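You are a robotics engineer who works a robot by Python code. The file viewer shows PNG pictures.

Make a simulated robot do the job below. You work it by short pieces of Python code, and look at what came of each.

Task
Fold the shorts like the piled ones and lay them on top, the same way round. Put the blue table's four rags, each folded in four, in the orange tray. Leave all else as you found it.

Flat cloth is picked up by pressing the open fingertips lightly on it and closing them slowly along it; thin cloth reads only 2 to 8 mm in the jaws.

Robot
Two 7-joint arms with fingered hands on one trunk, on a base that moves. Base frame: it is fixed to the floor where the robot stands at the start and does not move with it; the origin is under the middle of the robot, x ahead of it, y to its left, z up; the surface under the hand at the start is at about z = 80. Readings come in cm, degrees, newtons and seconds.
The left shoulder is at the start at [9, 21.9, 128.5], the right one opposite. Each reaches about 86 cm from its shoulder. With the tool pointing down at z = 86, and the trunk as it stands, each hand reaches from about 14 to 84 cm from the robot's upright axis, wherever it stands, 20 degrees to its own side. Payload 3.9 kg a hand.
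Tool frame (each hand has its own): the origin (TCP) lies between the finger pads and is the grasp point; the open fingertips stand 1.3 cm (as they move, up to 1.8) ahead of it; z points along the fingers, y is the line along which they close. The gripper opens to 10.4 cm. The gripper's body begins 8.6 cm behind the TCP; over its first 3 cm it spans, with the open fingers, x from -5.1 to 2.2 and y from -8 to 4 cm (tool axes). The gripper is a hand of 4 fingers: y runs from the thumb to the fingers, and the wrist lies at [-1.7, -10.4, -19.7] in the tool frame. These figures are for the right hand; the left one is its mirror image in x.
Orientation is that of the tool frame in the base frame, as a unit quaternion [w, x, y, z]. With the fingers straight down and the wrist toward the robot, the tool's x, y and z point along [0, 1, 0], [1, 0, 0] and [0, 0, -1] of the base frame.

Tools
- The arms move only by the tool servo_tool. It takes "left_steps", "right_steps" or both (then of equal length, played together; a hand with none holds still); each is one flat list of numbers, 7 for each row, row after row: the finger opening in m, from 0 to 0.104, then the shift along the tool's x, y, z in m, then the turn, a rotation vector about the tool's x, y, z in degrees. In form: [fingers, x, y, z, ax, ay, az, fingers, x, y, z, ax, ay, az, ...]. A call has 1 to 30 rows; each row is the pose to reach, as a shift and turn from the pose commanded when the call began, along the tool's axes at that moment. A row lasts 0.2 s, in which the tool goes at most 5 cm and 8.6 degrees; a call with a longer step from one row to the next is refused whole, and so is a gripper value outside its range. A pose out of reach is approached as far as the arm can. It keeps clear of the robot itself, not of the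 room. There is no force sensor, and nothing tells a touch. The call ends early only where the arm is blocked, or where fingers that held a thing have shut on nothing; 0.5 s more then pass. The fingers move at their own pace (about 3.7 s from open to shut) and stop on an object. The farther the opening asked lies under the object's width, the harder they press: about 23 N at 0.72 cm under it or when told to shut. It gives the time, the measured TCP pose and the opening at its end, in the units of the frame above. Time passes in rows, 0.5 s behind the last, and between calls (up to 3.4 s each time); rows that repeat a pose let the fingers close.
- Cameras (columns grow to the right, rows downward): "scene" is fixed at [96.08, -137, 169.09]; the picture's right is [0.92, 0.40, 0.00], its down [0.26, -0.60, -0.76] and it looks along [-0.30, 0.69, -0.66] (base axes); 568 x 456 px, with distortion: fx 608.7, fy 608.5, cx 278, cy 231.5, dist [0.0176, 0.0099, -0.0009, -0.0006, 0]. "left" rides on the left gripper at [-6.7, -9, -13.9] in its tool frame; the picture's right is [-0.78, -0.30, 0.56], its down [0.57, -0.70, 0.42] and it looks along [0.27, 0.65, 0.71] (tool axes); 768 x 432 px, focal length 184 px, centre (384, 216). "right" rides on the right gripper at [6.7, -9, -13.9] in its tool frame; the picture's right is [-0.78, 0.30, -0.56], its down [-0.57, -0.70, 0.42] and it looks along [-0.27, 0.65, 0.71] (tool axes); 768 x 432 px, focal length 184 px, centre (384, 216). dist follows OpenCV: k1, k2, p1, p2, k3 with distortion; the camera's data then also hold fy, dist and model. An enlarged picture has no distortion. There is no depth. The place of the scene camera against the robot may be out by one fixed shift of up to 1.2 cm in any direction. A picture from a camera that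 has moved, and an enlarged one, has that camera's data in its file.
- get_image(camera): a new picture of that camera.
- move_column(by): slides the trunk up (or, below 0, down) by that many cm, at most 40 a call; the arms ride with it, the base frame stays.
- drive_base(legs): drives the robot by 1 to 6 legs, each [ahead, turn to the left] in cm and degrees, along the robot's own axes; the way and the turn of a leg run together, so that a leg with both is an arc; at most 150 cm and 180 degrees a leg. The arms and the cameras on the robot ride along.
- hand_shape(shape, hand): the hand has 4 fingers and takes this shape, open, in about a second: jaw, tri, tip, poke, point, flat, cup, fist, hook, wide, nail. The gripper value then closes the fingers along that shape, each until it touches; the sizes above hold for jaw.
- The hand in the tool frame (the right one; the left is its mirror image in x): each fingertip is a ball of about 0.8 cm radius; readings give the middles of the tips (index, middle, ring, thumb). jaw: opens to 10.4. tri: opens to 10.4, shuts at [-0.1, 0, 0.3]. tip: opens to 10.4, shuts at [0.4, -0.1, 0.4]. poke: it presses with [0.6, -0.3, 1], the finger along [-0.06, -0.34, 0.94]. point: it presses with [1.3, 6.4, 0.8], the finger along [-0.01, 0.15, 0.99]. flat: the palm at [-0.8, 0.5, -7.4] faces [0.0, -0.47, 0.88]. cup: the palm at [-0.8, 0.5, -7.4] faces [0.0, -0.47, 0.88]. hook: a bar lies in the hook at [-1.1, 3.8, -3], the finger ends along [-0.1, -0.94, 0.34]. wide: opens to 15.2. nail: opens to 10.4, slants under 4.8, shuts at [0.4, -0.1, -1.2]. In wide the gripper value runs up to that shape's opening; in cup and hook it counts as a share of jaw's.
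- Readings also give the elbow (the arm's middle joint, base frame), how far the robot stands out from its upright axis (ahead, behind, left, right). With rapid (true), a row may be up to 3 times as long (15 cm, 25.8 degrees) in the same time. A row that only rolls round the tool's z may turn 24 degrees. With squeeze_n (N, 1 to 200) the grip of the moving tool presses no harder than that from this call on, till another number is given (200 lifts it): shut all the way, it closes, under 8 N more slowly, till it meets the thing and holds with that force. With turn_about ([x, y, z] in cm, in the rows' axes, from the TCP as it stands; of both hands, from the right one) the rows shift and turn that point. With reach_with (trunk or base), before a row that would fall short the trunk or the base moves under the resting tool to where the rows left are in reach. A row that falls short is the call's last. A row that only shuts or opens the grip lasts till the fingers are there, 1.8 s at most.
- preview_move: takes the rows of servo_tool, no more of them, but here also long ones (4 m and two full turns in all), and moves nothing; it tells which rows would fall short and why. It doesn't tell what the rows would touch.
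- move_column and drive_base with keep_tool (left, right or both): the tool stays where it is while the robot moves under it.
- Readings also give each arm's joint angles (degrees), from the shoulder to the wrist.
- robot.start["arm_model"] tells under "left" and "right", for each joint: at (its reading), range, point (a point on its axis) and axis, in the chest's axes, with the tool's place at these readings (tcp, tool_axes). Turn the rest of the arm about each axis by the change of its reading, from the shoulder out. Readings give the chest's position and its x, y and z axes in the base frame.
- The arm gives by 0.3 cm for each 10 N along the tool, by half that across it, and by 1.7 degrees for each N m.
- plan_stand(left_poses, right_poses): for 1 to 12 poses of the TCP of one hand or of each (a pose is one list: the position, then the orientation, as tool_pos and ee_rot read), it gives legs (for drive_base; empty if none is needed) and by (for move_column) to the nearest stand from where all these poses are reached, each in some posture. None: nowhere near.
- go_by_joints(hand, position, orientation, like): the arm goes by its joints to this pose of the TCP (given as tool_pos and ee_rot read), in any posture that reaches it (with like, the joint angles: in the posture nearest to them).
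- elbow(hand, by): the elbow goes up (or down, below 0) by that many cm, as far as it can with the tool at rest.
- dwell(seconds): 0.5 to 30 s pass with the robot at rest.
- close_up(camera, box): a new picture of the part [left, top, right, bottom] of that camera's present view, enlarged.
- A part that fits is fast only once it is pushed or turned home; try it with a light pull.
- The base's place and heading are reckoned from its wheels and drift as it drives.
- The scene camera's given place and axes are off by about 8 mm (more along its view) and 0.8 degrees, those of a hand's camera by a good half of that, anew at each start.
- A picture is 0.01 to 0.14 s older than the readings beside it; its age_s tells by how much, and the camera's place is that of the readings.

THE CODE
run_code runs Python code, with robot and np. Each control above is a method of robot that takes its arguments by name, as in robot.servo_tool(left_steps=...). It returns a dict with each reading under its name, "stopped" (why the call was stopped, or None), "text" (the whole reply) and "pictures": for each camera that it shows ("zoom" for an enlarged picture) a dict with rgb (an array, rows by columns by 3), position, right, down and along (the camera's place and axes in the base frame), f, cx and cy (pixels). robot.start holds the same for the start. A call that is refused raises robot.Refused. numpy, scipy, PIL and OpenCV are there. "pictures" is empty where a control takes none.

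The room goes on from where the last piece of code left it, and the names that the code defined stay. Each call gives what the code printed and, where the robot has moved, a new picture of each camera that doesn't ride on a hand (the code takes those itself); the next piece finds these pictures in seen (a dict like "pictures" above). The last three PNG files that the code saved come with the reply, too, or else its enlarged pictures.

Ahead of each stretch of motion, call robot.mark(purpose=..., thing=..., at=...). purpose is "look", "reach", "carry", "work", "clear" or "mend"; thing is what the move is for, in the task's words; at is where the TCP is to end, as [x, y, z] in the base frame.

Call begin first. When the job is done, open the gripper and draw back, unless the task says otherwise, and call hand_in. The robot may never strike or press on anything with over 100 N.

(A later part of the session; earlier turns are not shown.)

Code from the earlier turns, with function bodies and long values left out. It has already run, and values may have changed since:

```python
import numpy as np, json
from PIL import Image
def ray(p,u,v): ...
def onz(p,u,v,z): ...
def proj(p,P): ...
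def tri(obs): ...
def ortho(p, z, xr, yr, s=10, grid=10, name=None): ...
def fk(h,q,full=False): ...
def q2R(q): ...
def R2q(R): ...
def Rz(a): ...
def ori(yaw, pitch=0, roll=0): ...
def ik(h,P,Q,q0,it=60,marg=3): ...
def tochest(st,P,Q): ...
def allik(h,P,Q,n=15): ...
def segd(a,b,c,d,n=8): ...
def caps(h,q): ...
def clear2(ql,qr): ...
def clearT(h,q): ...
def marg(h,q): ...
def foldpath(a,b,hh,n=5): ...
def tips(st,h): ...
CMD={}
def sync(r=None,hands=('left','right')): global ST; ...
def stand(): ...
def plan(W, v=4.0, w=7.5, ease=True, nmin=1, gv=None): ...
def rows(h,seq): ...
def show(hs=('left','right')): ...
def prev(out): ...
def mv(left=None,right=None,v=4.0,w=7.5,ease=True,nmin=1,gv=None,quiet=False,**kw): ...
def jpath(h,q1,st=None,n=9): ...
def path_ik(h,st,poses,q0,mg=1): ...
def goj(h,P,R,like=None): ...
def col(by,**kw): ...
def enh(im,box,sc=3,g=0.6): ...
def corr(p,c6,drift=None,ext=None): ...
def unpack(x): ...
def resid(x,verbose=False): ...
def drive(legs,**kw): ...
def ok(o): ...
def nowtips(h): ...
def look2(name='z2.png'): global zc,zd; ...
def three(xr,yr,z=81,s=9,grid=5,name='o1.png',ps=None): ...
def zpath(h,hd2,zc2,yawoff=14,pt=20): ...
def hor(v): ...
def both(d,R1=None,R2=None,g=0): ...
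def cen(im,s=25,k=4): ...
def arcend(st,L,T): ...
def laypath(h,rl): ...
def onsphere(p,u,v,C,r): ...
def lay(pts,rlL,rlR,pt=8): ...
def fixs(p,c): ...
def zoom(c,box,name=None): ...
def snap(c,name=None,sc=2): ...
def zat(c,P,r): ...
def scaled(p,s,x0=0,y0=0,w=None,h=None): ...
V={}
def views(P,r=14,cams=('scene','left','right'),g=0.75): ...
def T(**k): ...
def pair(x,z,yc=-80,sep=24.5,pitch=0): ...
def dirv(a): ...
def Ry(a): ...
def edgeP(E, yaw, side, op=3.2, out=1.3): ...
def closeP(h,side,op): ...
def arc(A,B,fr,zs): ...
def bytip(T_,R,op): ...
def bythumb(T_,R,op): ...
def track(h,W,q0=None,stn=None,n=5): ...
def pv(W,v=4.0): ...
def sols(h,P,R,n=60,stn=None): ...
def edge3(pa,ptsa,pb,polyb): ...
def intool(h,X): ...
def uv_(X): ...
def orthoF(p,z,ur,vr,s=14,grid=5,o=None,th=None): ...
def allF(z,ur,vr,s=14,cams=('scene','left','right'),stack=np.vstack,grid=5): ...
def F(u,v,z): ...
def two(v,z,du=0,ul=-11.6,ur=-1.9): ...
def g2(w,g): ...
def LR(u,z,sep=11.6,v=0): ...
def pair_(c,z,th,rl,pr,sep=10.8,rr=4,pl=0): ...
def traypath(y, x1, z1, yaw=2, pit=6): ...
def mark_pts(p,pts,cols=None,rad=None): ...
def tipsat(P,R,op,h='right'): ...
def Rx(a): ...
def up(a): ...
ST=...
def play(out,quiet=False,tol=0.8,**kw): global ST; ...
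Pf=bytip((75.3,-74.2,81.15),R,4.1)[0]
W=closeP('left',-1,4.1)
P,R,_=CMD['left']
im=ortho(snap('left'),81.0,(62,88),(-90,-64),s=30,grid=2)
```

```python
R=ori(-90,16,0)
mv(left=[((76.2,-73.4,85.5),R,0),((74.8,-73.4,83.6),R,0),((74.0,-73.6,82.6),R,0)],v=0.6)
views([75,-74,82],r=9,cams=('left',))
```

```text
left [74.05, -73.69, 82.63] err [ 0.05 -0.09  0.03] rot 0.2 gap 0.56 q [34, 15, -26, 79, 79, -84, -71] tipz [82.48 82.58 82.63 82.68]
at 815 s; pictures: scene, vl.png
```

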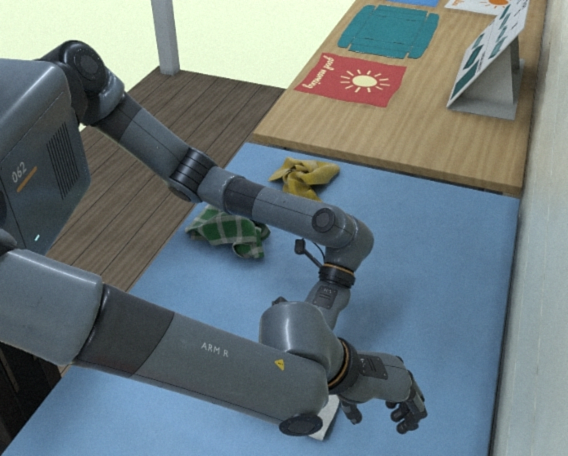

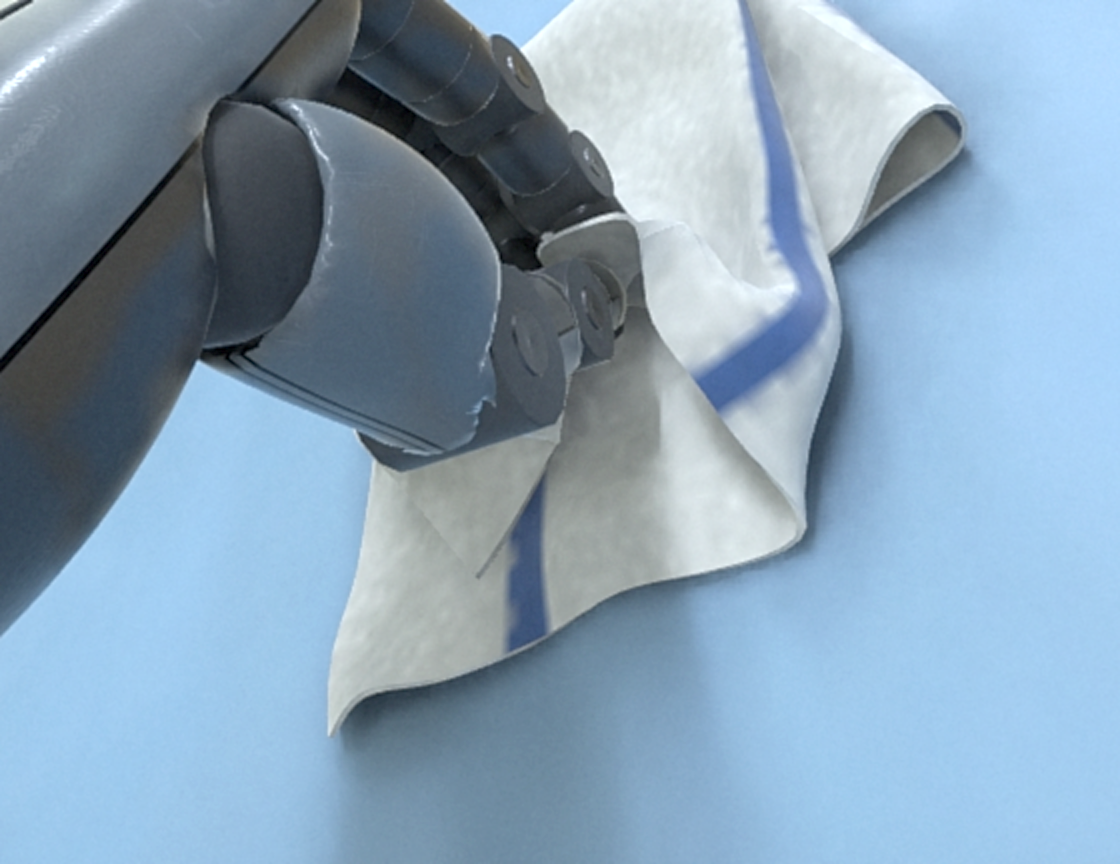

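```python
robot.mark(purpose='mend',thing='white rag',at=[68,-75,88])
mv(left=[((76.5,-74.5,85),ori(-88,14,0),0),((79,-75.5,84.2),ori(-86,12,0),0)],v=1.2,quiet=True)
mv(left=[((79.2,-75,84.4),ori(-86,12,0),2.2),((78,-72.5,89),ori(-78,10,0),3.2)],v=1.4,gv=0.8,quiet=True)
W={'left':[((72,-73,91),ori(-35,8,0),3.2),((67.8,-75,87.5),ori(3,7,0),3.2)]}
o=plan(W,v=2.5,w=7)
if ok(o): play(o)
views([69,-76,81],r=7,cams=('left',))
im=ortho(snap('left'),81.0,(60,86),(-90,-64),s=30,grid=2); Image.fromarray(im).save('o1.png')
```

```text
left [67.82, -75.1, 87.47] err [ 0.02 -0.1  -0.03] rot 0.6 gap 3.08 q [8, 13, -51, 118, -15, -80, 43] tipz [87.32 87.4  87.81 86.87]
at 822 s; pictures: scene, vl.png, o1.png
```

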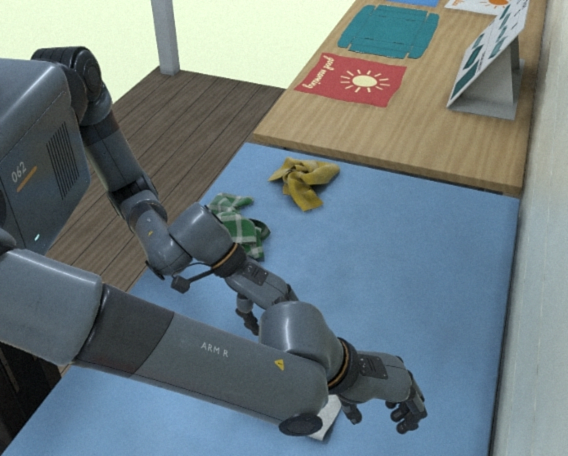

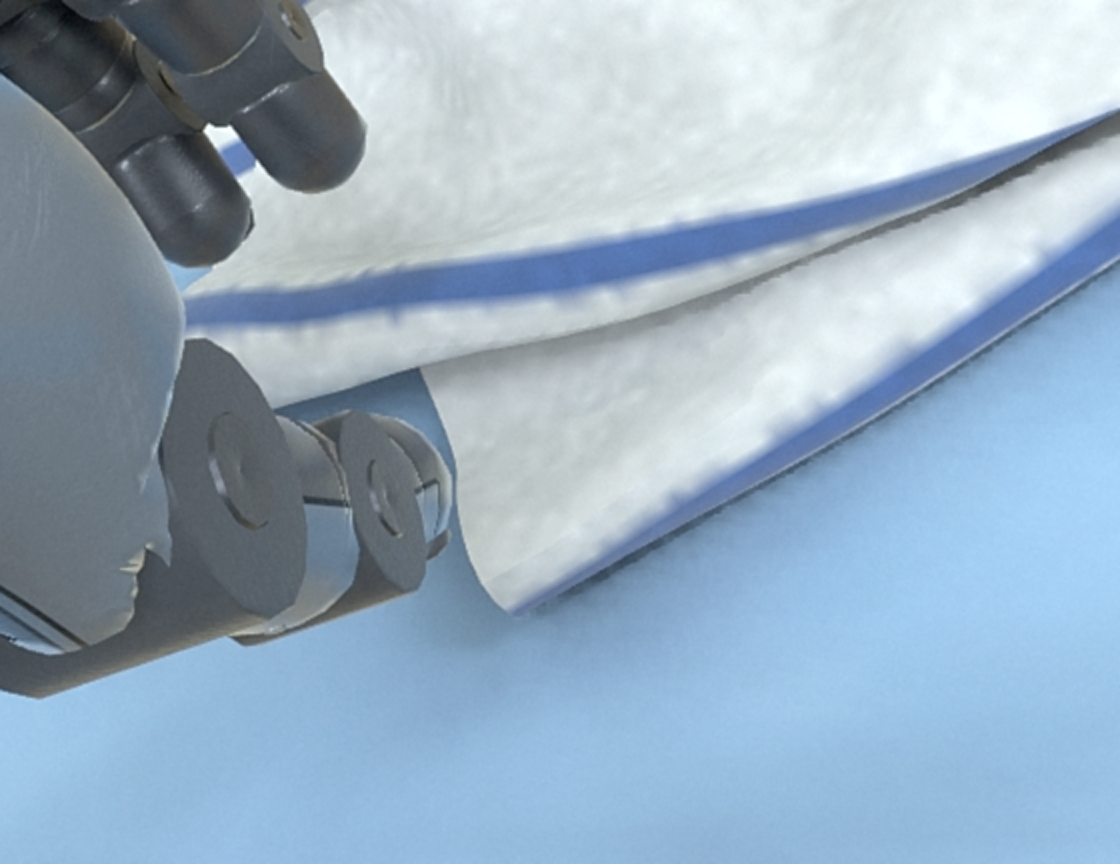

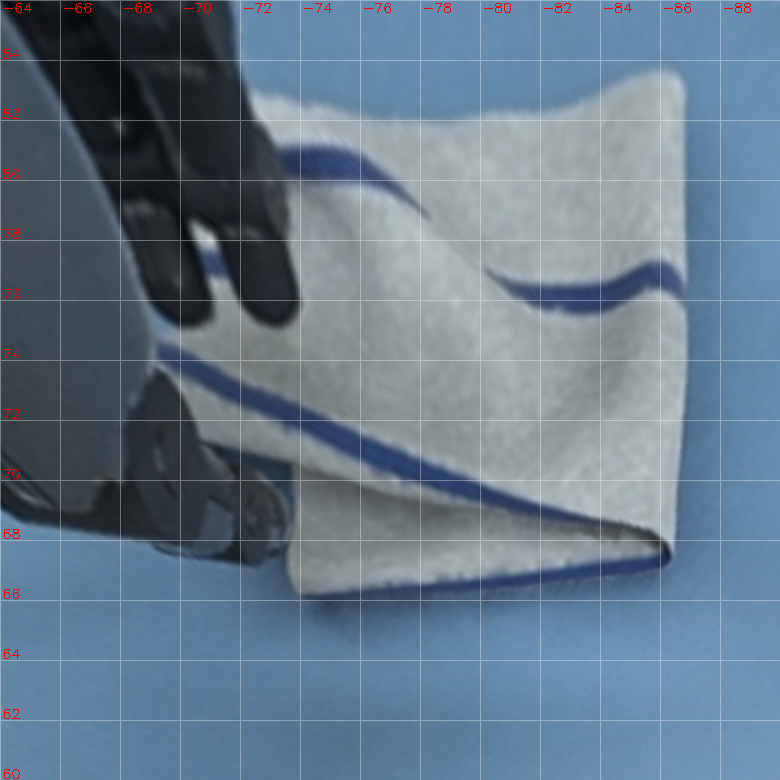

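```python
R=ori(4,6,0)
Pf=bytip((69.35,-75.6,81.25),R,3.0)[0]; print(Pf)
mv(left=[(Pf+up(2.2)+[-0.3,0,0],R,3.0),(Pf,R,3.0)],v=1.2,gv=0.8)
W=closeP('left',-1,3.0); W[0]=(W[0][0]+up(-0.05),None,0)
mv(left=W,v=0.25,gv=0.4,ease=False)
views([69,-76,82],r=6,cams=('left',))
```

```text
[ 67.02854757 -75.76233177  81.38750285]
left [67.06, -75.82, 81.46] err [ 0.03 -0.06  0.07] rot 0.4 gap 2.96 q [5, 14, -54, 111, -19, -72, 48] tipz [81.32 81.28 81.73 80.87]
left [68.34, -75.71, 81.41] err [ 0.01 -0.04  0.07] rot 0.5 gap 0.56 q [7, 13, -52, 109, -18, -72, 47] tipz [81.18 81.23 81.49 81.34]
at 826 s; pictures: scene, vl.png
```

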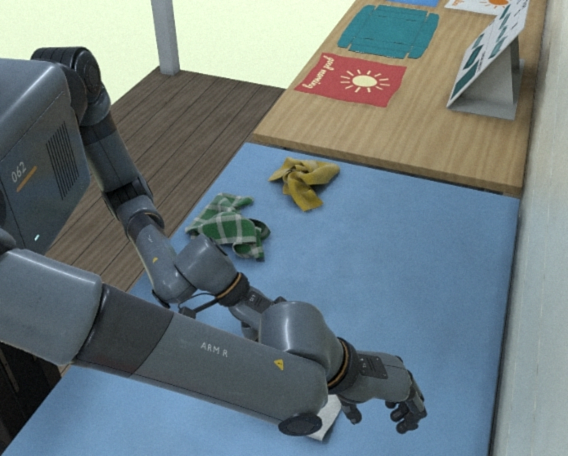

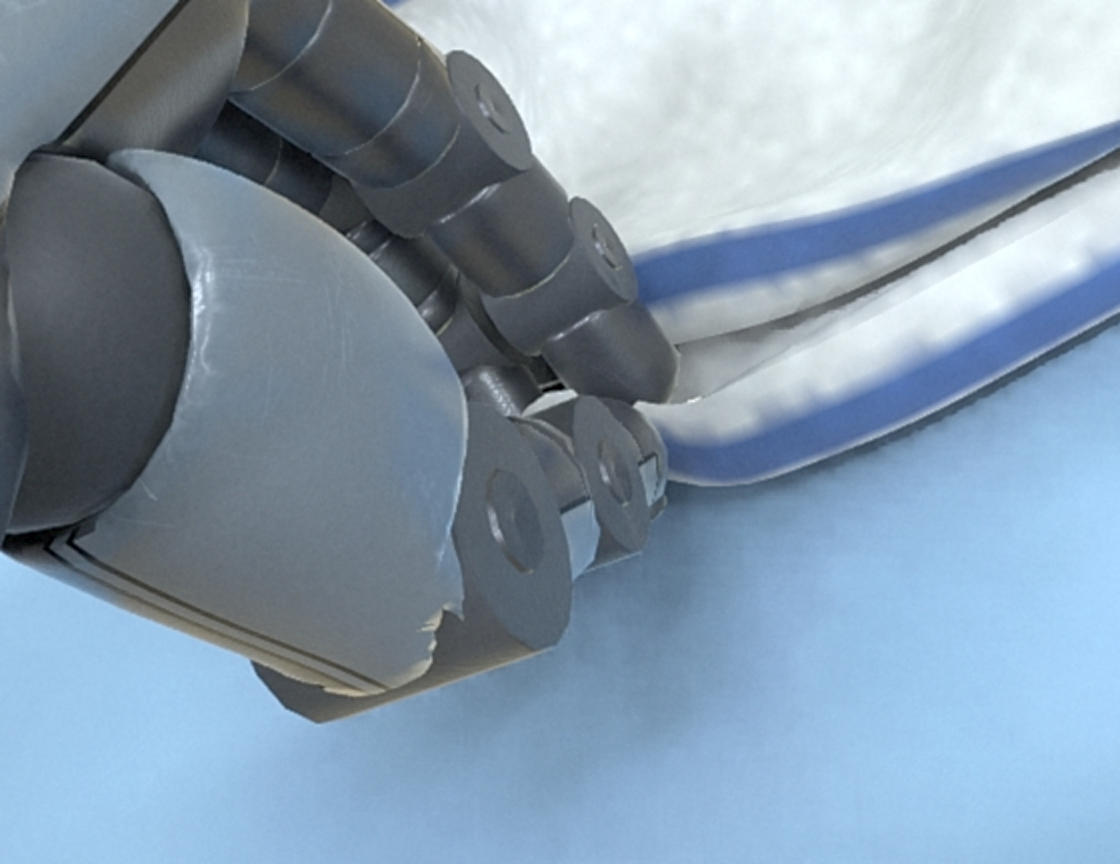

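```python
R=ori(4,8,0)
Pf=bytip((70.3,-75.6,81.3),R,3.8)[0]; print(Pf)
P,R0,_=CMD['left']
mv(left=[(P+[-0.6,0,0.9],R0,1.8),(Pf+up(1.3),R,3.8),(Pf,R,3.8)],v=0.8,gv=0.7)
views([69,-76,82],r=6,cams=('left',))
```

```text
[ 67.58003232 -75.79019867  81.30053449]
left [67.6, -75.87, 81.53] err [ 0.02 -0.08  0.23] rot 0.3 gap 3.8 q [5, 14, -54, 110, -20, -71, 49] tipz [81.54 81.52 81.92 80.89]
at 828 s; pictures: scene, vl.png
```

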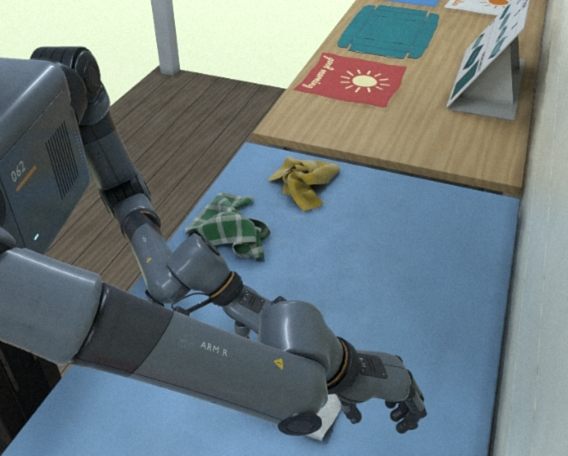

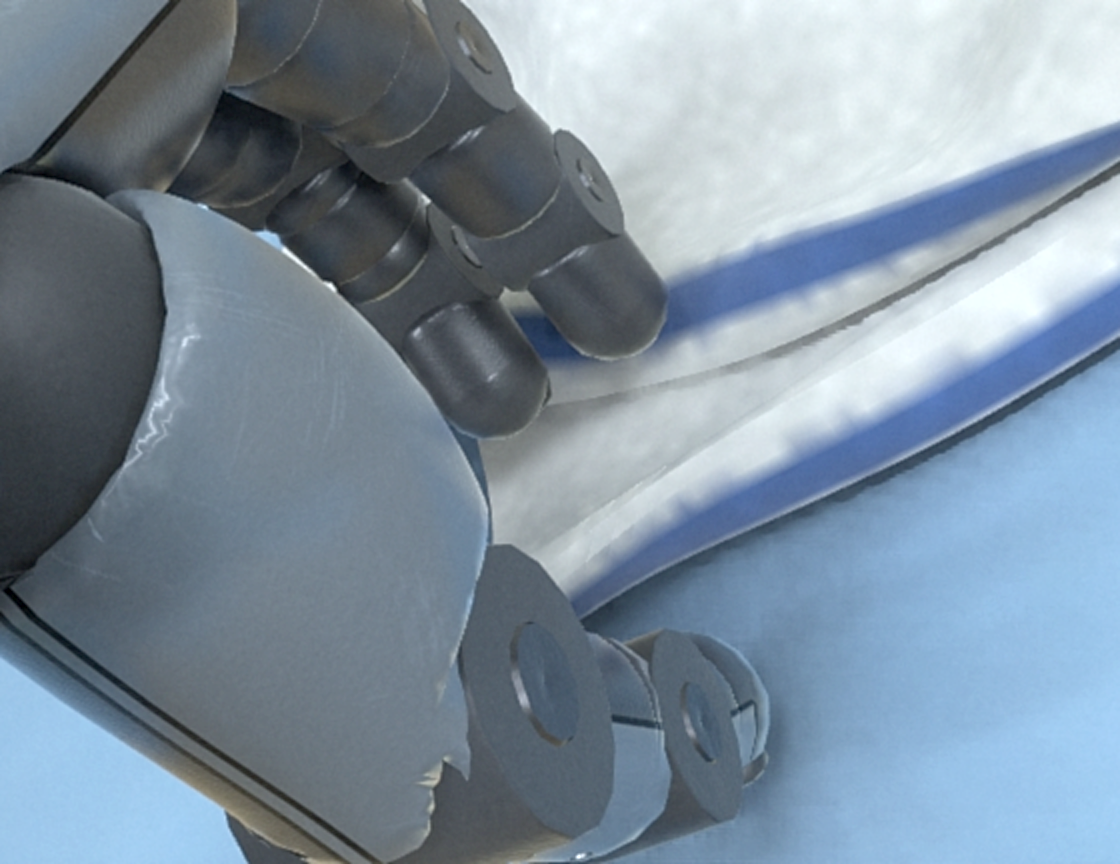

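```python
P,R,_=CMD['left']; y_=hor(R[:,1])
mv(left=[(P+0.85*y_+up(-0.02),ori(4,11,0),2.0),(P+1.7*y_+up(-0.05),ori(4,12,0),0),(None,None,0)],v=0.25,gv=0.4,ease=False)
views([69,-76,82],r=6,cams=('left',))
```

```text
left [69.23, -75.73, 81.26] err [-0.05 -0.06  0.01] rot 0.4 gap 0.68 q [6, 14, -54, 108, -24, -65, 52] tipz [81.09 81.12 81.34 81.38]
at 831 s; pictures: scene, vl.png
```

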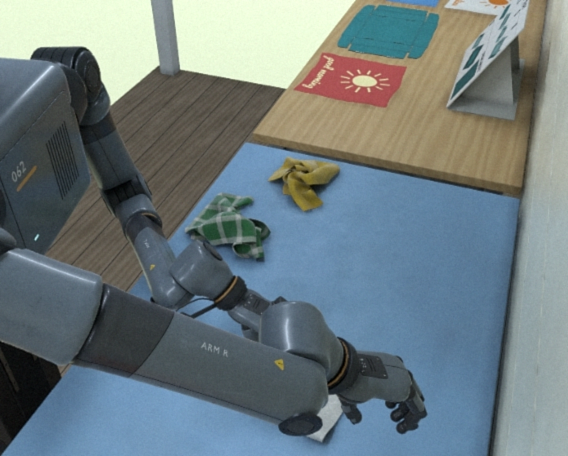

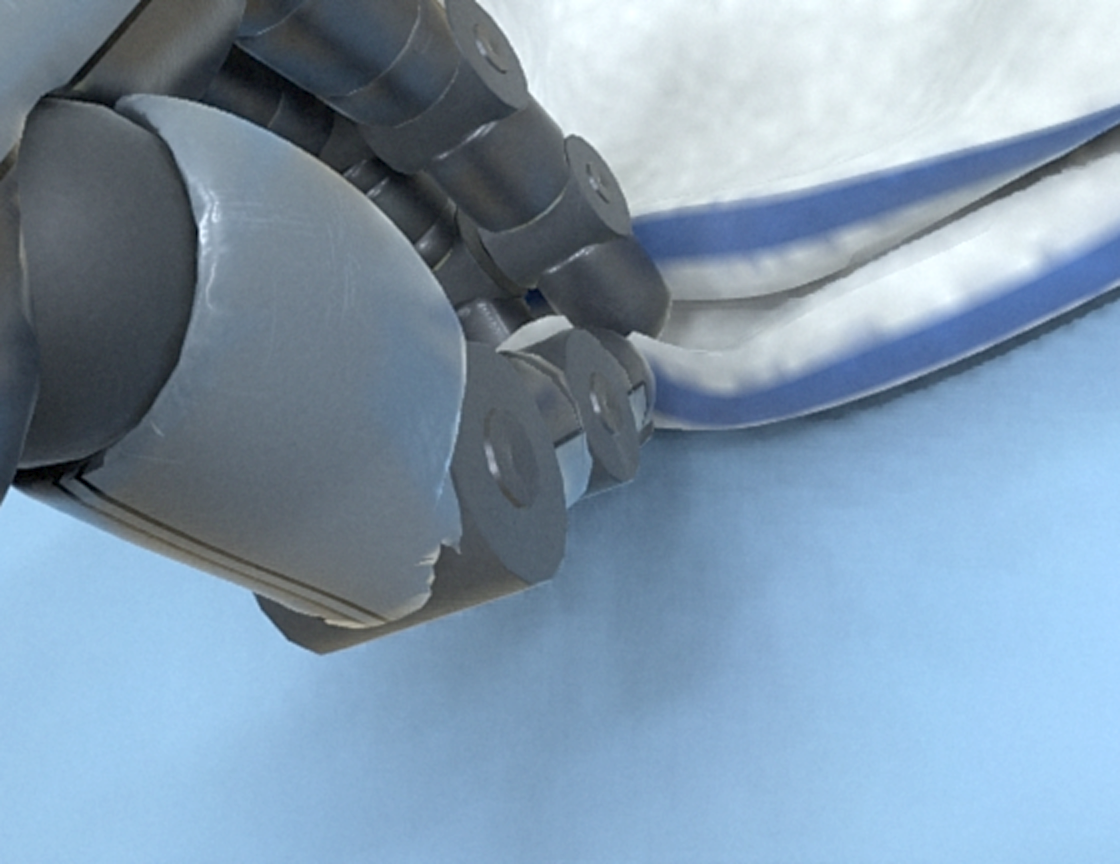

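```python
P,R,_=CMD['left']
robot.mark(purpose='mend',thing='white rag',at=[70,-74,89])
mv(left=[(P+[-0.3,0.3,3],R,0),(P+[0,1,8],ori(-5,8,8),0)],v=1.2)
views([70,-76,87],r=8,cams=('left','right'))
```

```text
left [69.25, -74.72, 89.24] err [-0.03 -0.05 -0.01] rot 0.2 gap 0.64 q [14, 14, -52, 117, -13, -82, 36] tipz [88.88 89.18 89.67 89.35]
at 833 s; pictures: scene, vl.png, vr.png
```

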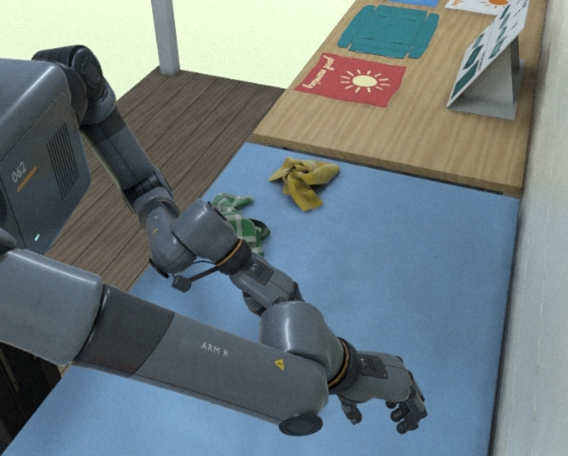

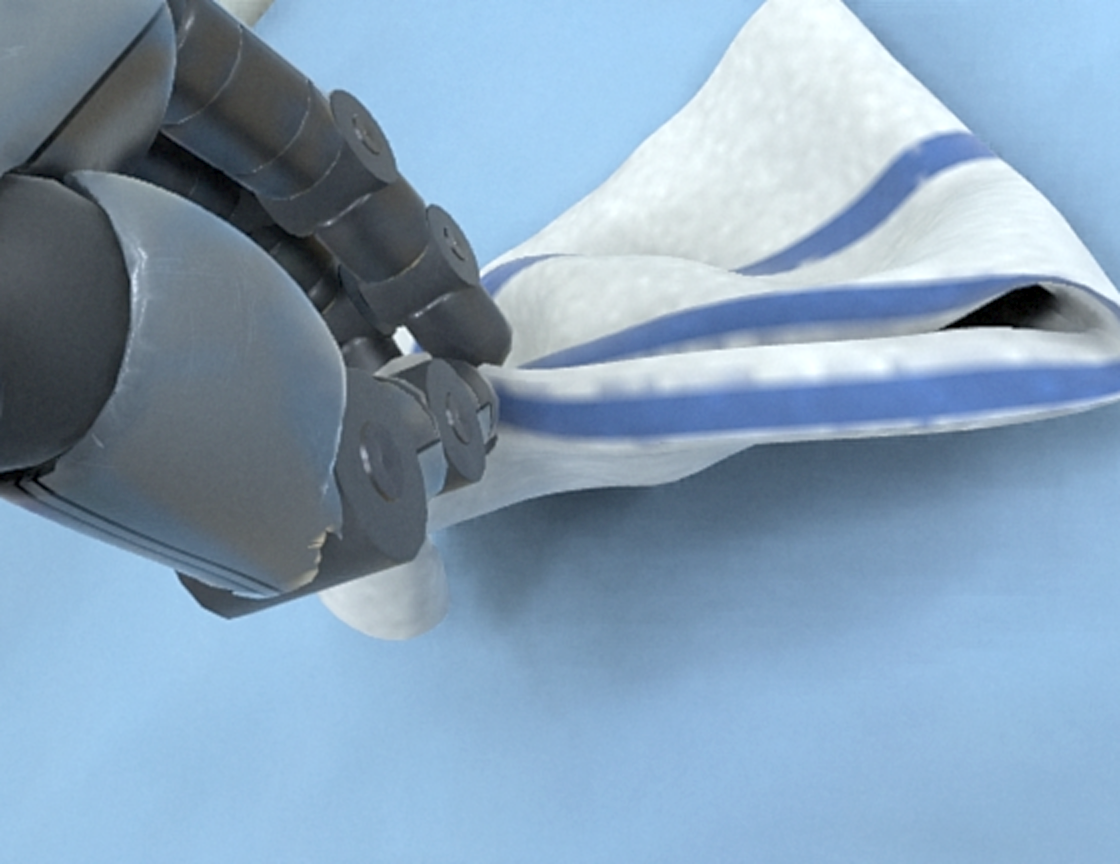

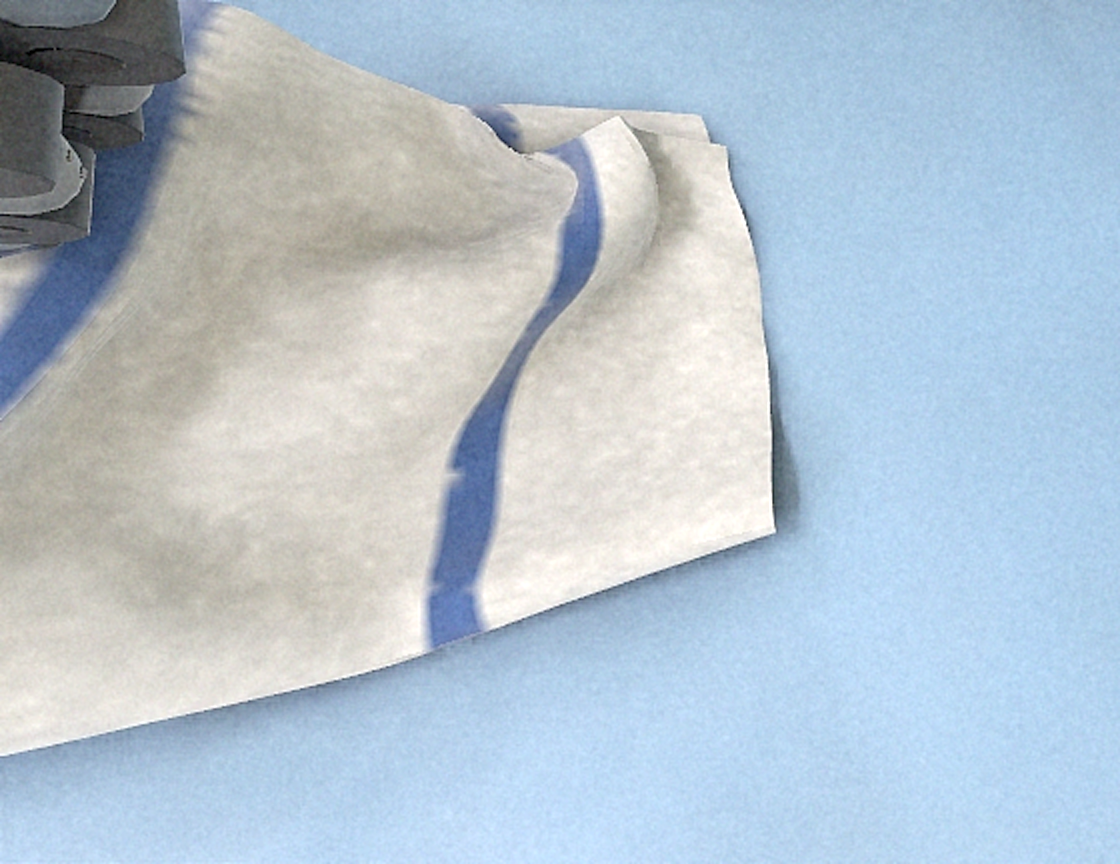

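```python
robot.mark(purpose='mend',thing='white rag',at=[74,-60,118])
W={'left':[((70.5,-71,100),ori(-15,6,20),0),((73,-64,112),ori(-45,0,33),0),((74,-60,118.5),ori(-85,-12,40),0)]}
track('left',W['left'])
o=plan(W,v=2.4,w=5)
if ok(o): play(o)
Pw=np.array([80,-86,108.]); Rw=ori(20,10,66)
for q0 in ([10,35,-45,125,-25,-50,135],[30,50,-50,115,-10,-20,135]):
    q1,e=ik('right',*tochest(stand(),Pw,Rw),np.array(q0,float),it=100); print(q1.round(),e)
print([q.round().tolist() for q in sols('right',Pw,Rw)])
views([76,-62,104],r=17,cams=('scene','left'))
```

```text
left [ 70. -71. 100.] [ 28  16 -46 125  -2 -98  20] 0.0
left [ 73. -64. 112.] [ 47  44 -33 131  42 -89  -1] 0.0
left [ 74. -60. 118.] [ 59  65 -28 122  89 -74 -51] 0.0
left [73.84, -60.0, 118.46] err [-0.16  0.   -0.04] rot 0.4 gap 0.56 q [49, 38, -10, 121, 70, -99, -55] tipz [117.44 118.67 120.14 118.53]
[ 32.  90. -54. 116.  21.  18. 122.] 0.0034254984052002075
[ 27.  88. -48. 115.  13.  18. 130.] 0.0042212808552541834
[[121.0, -2.0, 144.0, 104.0, -42.0, -107.0, -58.0], [14.0, 9.0, 17.0, 121.0, 68.0, -81.0, 29.0], [8.0, 33.0, 7.0, 122.0, 82.0, -59.0, 34.0], [15.0, 79.0, -17.0, 120.0, 125.0, -22.0, 21.0], [24.0, 87.0, -28.0, 118.0, 146.0, -18.0, 6.0], [111.0, 88.0, -130.0, 104.0, -135.0, -32.0, -60.0], [80.0, 94.0, -91.0, 109.0, -159.0, -24.0, -41.0], [-58.0, 139.0, 34.0, 96.0, -121.0, -40.0, -63.0], [10.0, 37.0, 4.0, 100.0, -83.0, 57.0, -169.0], [18.0, 80.0, -36.0, 109.0, -12.0, 22.0, 150.0], [23.0, 85.0, -43.0, 112.0, 2.0, 19.0, 138.0], [32.0, 90.0, -54.0, 117.0, 22.0, 18.0, 122.0], [46.0, 94.0, -69.0, 120.0, 38.0, 19.0, 108.0], [63.0, 96.0, -88.0, 122.0, 49.0, 20.0, 99.0], [77.0, 96.0, -103.0, 122.0, 56.0, 22.0, 94.0]]
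at 839 s; pictures: scene, vs.png, vl.png
```

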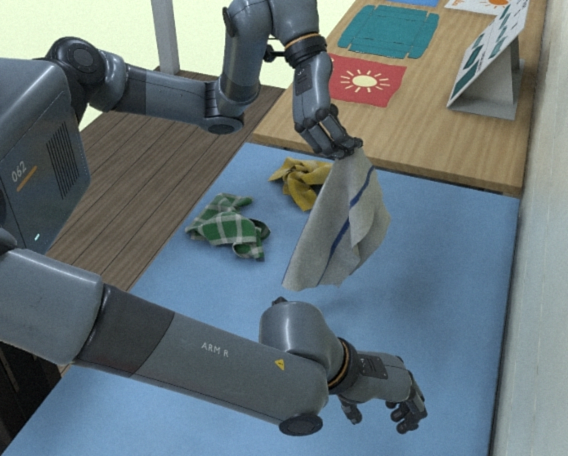

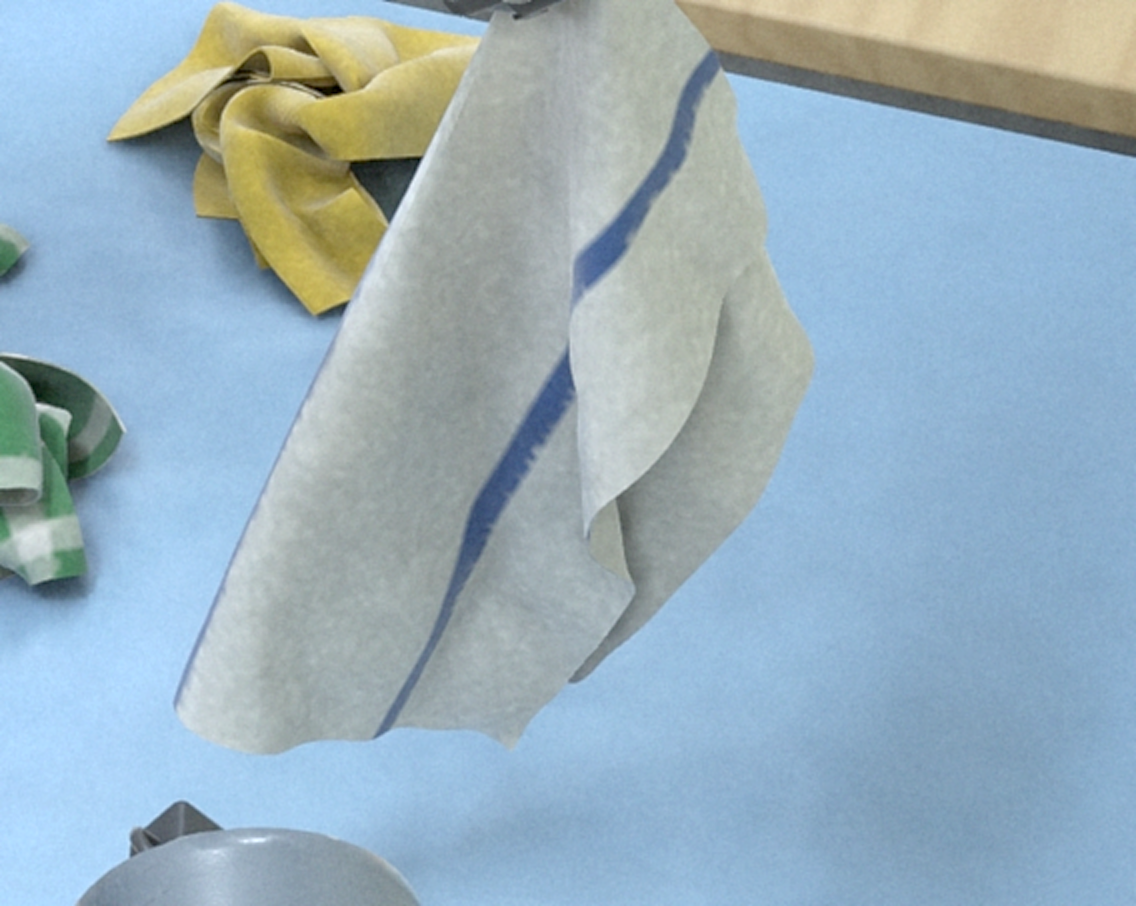

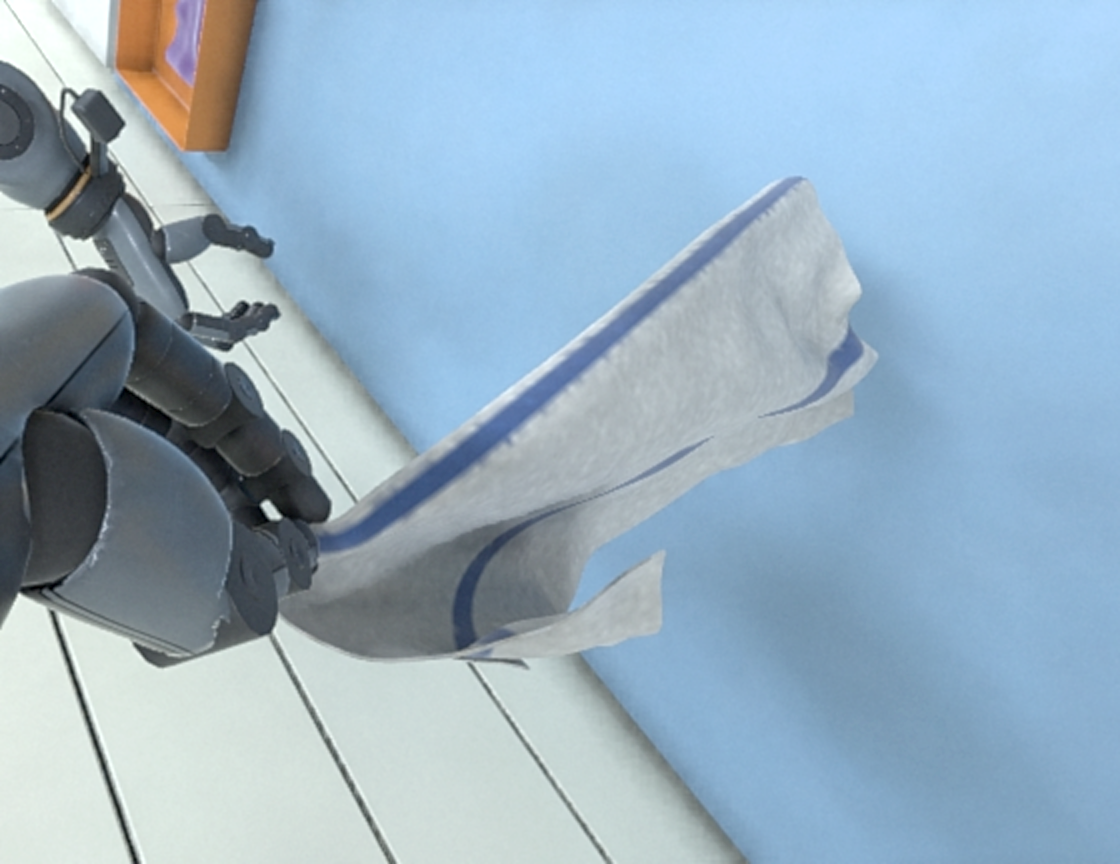

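```python
T(s=(178,706),l=(795,178)); T(s=(513,750),l=(877,353))
Wl=[((78,-60,118.5),ori(-100,-25,10),0),((80,-60,118.5),ori(-110,-42,-10),0),((78,-60,118.5),ori(-105,-42,25),0),((75,-60,118.5),ori(-95,-25,48),0),((74,-60,118.5),ori(-88,-5,42),0)]
track('left',Wl)
pv({'left':Wl})
for uv in [(660,632),(665,552),(527,665),(465,650),(600,545)]:
    o_,d_=ray(V['l'],*uv); 
    b=(o_-CMD['left'][0]); 
    for L in (12.5,):
        bb=b@d_; disc=bb*bb-(b@b-L*L)
        print(uv,(o_+d_*(-bb+np.sqrt(max(disc,0)))).round(1))
```

```text
[ 65.8 -65.6  91.4] [0.05 0.05]
[ 72.9 -58.   84.7] [1.69 1.69]
left [ 78. -60. 118.] [ 94  50 -59  84 107 -95 -63] 0.0
left [ 80. -60. 118.] [ 112   32  -87   59  114 -104  -70] 0.0
left [ 78. -60. 118.] [106  61 -79 104 102 -78 -70] 0.0
left [ 75. -60. 118.] [ 89  81 -65 125  99 -54 -68] 0.0
left [ 74. -60. 118.] [ 76  83 -52 123 109 -50 -61] 0.0
every row is in reach
left fingertips at the last pose, as now bent (base frame): [[73.6, -61.0, 117.5], [74.9, -61.0, 118.9], [76.1, -60.7, 120.4], [73.8, -60.0, 118.5]]
(660, 632) [ 74.4 -53.6 107.8]
(665, 552) [ 72.9 -55.4 106.9]
(527, 665) [ 79.7 -54.9 108.6]
(465, 650) [ 81.6 -56.6 109.2]
(600, 545) [ 75.1 -56.9 106.5]
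at 840 s; pictures: scene
```

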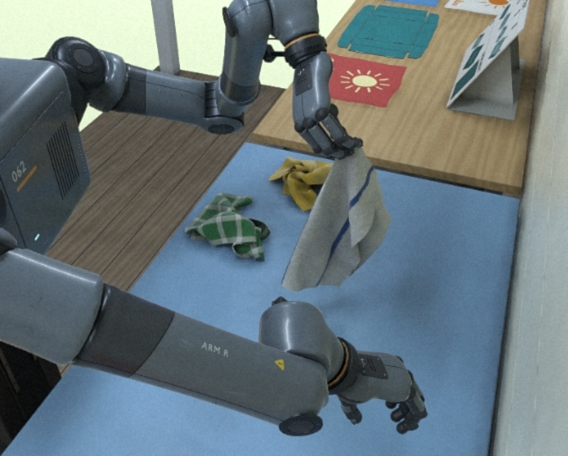

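```python
robot.mark(purpose='mend',thing='white rag',at=[80,-60,118.5])
o=plan({'left':Wl[:2]},v=2.4,w=6)
if ok(o): play(o)
views([77,-60,104],r=17,cams=('scene','left'))
```

```text
left [79.84, -60.02, 118.47] err [-0.16 -0.02 -0.03] rot 0.2 gap 0.4 q [104, 32, -72, 62, 102, -110, -67] tipz [117.57 117.39 117.74 118.52]
at 844 s; pictures: scene, vs.png, vl.png
```

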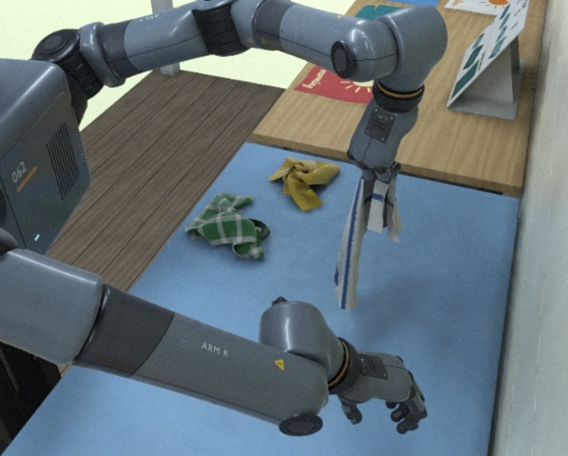

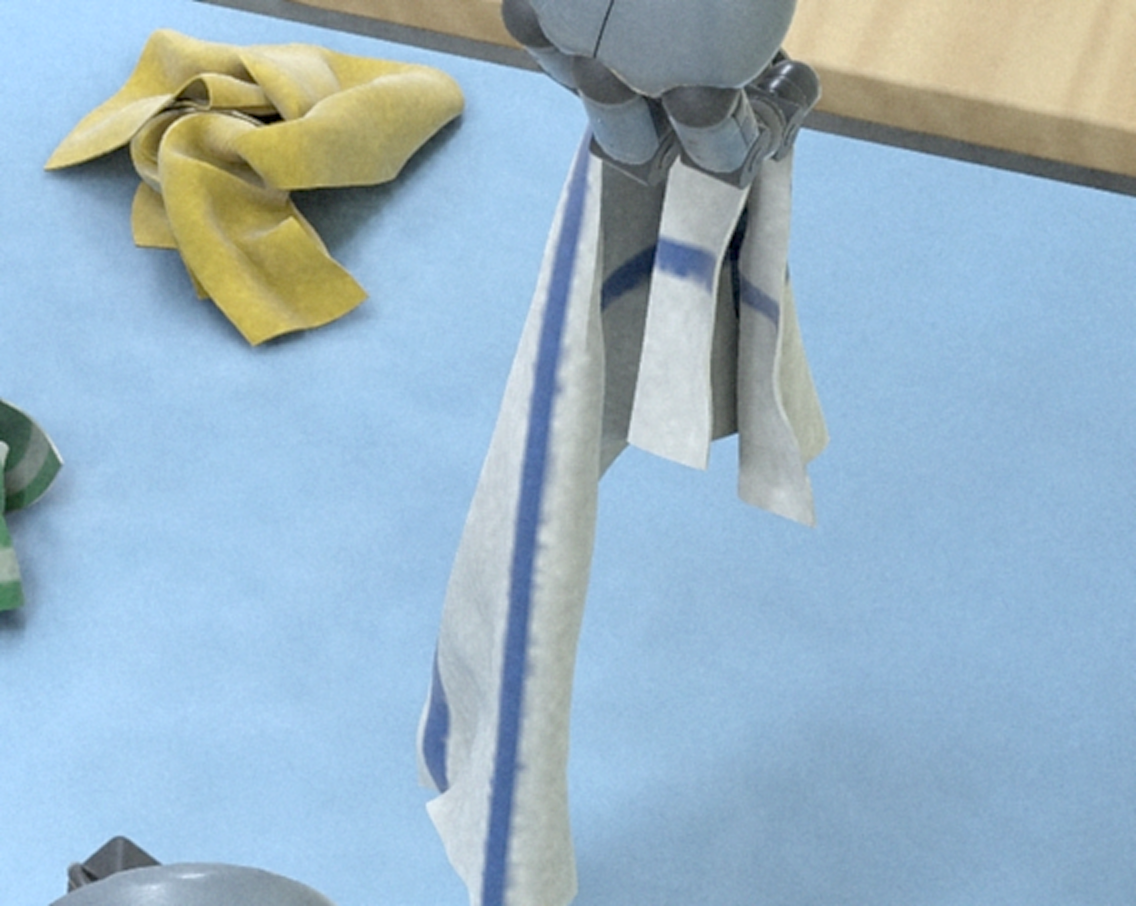

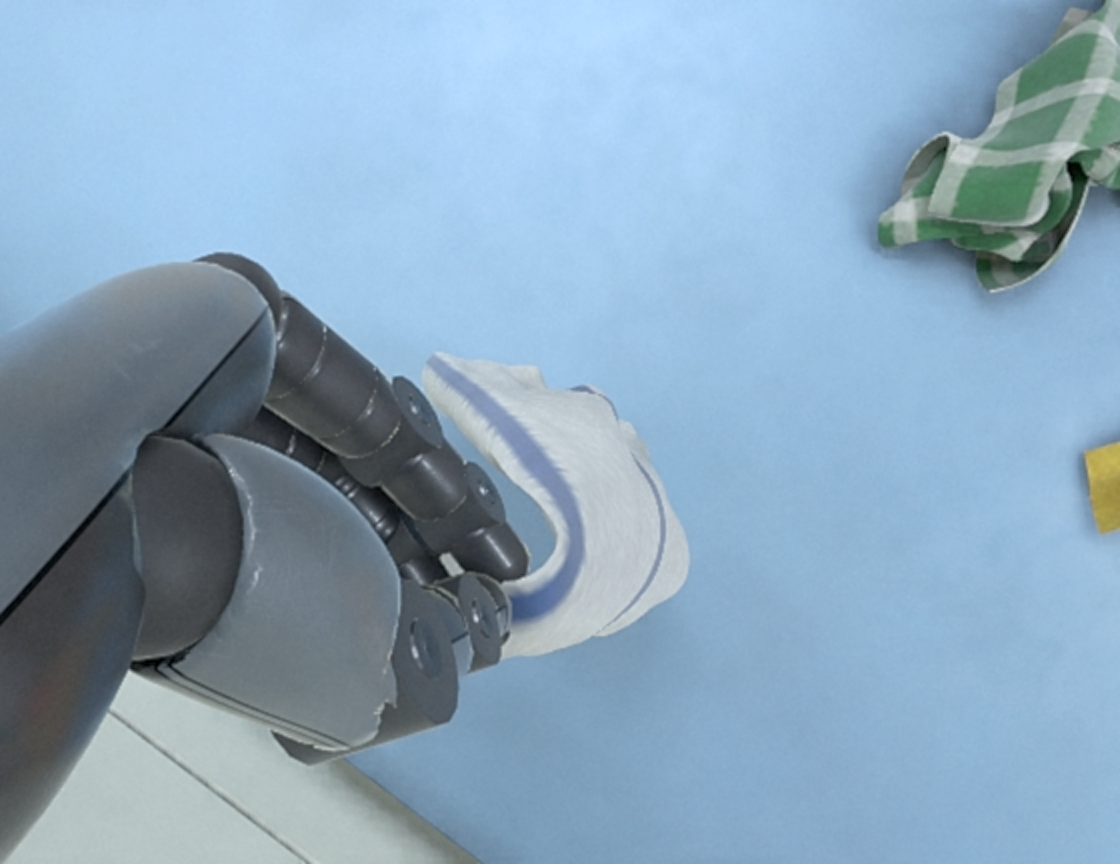

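```python
o=plan({'left':[((78,-60,118.5),ori(-100,-36,22),0),((75,-60,118.5),ori(-88,-20,42),0)]},v=2.0,w=5)
if ok(o): play(o)
Pw=np.array([82,-85,108.]); Rw=ori(20,10,66)
q1,e=ik('right',*tochest(stand(),Pw,Rw),np.array([8,33,7,122,82,-59,34.]),it=100); print(q1.round(),e)
jpath('right',q1)
views([77,-62,104],r=17,cams=('scene','left'))
```

```text
left [74.87, -59.96, 118.45] err [-0.13  0.04 -0.05] rot 0.2 gap 0.4 q [84, 78, -58, 122, 97, -60, -56] tipz [117.31 118.51 120.14 118.52]
[ 12.  34.   4. 117.  82. -58.  34.] 0.0007321083736994215
[ 90. -90.  99.] [  59. -117.  136.] [ 0.1  0.  -1. ]
[ 86. -76. 100.] [  62. -115.  132.] [ 0.1  0.3 -1. ]
[ 83. -67. 103.] [  64. -114.  127.] [ 0.2  0.5 -0.9]
[ 81. -62. 107.] [  64. -114.  122.] [ 0.2  0.6 -0.8]
[ 82. -61. 110.] [  64. -114.  116.] [ 0.2  0.7 -0.7]
[ 83. -63. 111.] [  62. -114.  111.] [ 0.1  0.8 -0.6]
[ 84. -68. 110.] [  58. -115.  105.] [ 0.1  0.8 -0.6]
[ 84. -76. 109.] [  54. -117.  101.] [ 0.   0.9 -0.5]
[ 82. -85. 108.] [  48. -118.   98.] [ 0.   0.9 -0.4]
at 849 s; pictures: scene, vs.png, vl.png
```

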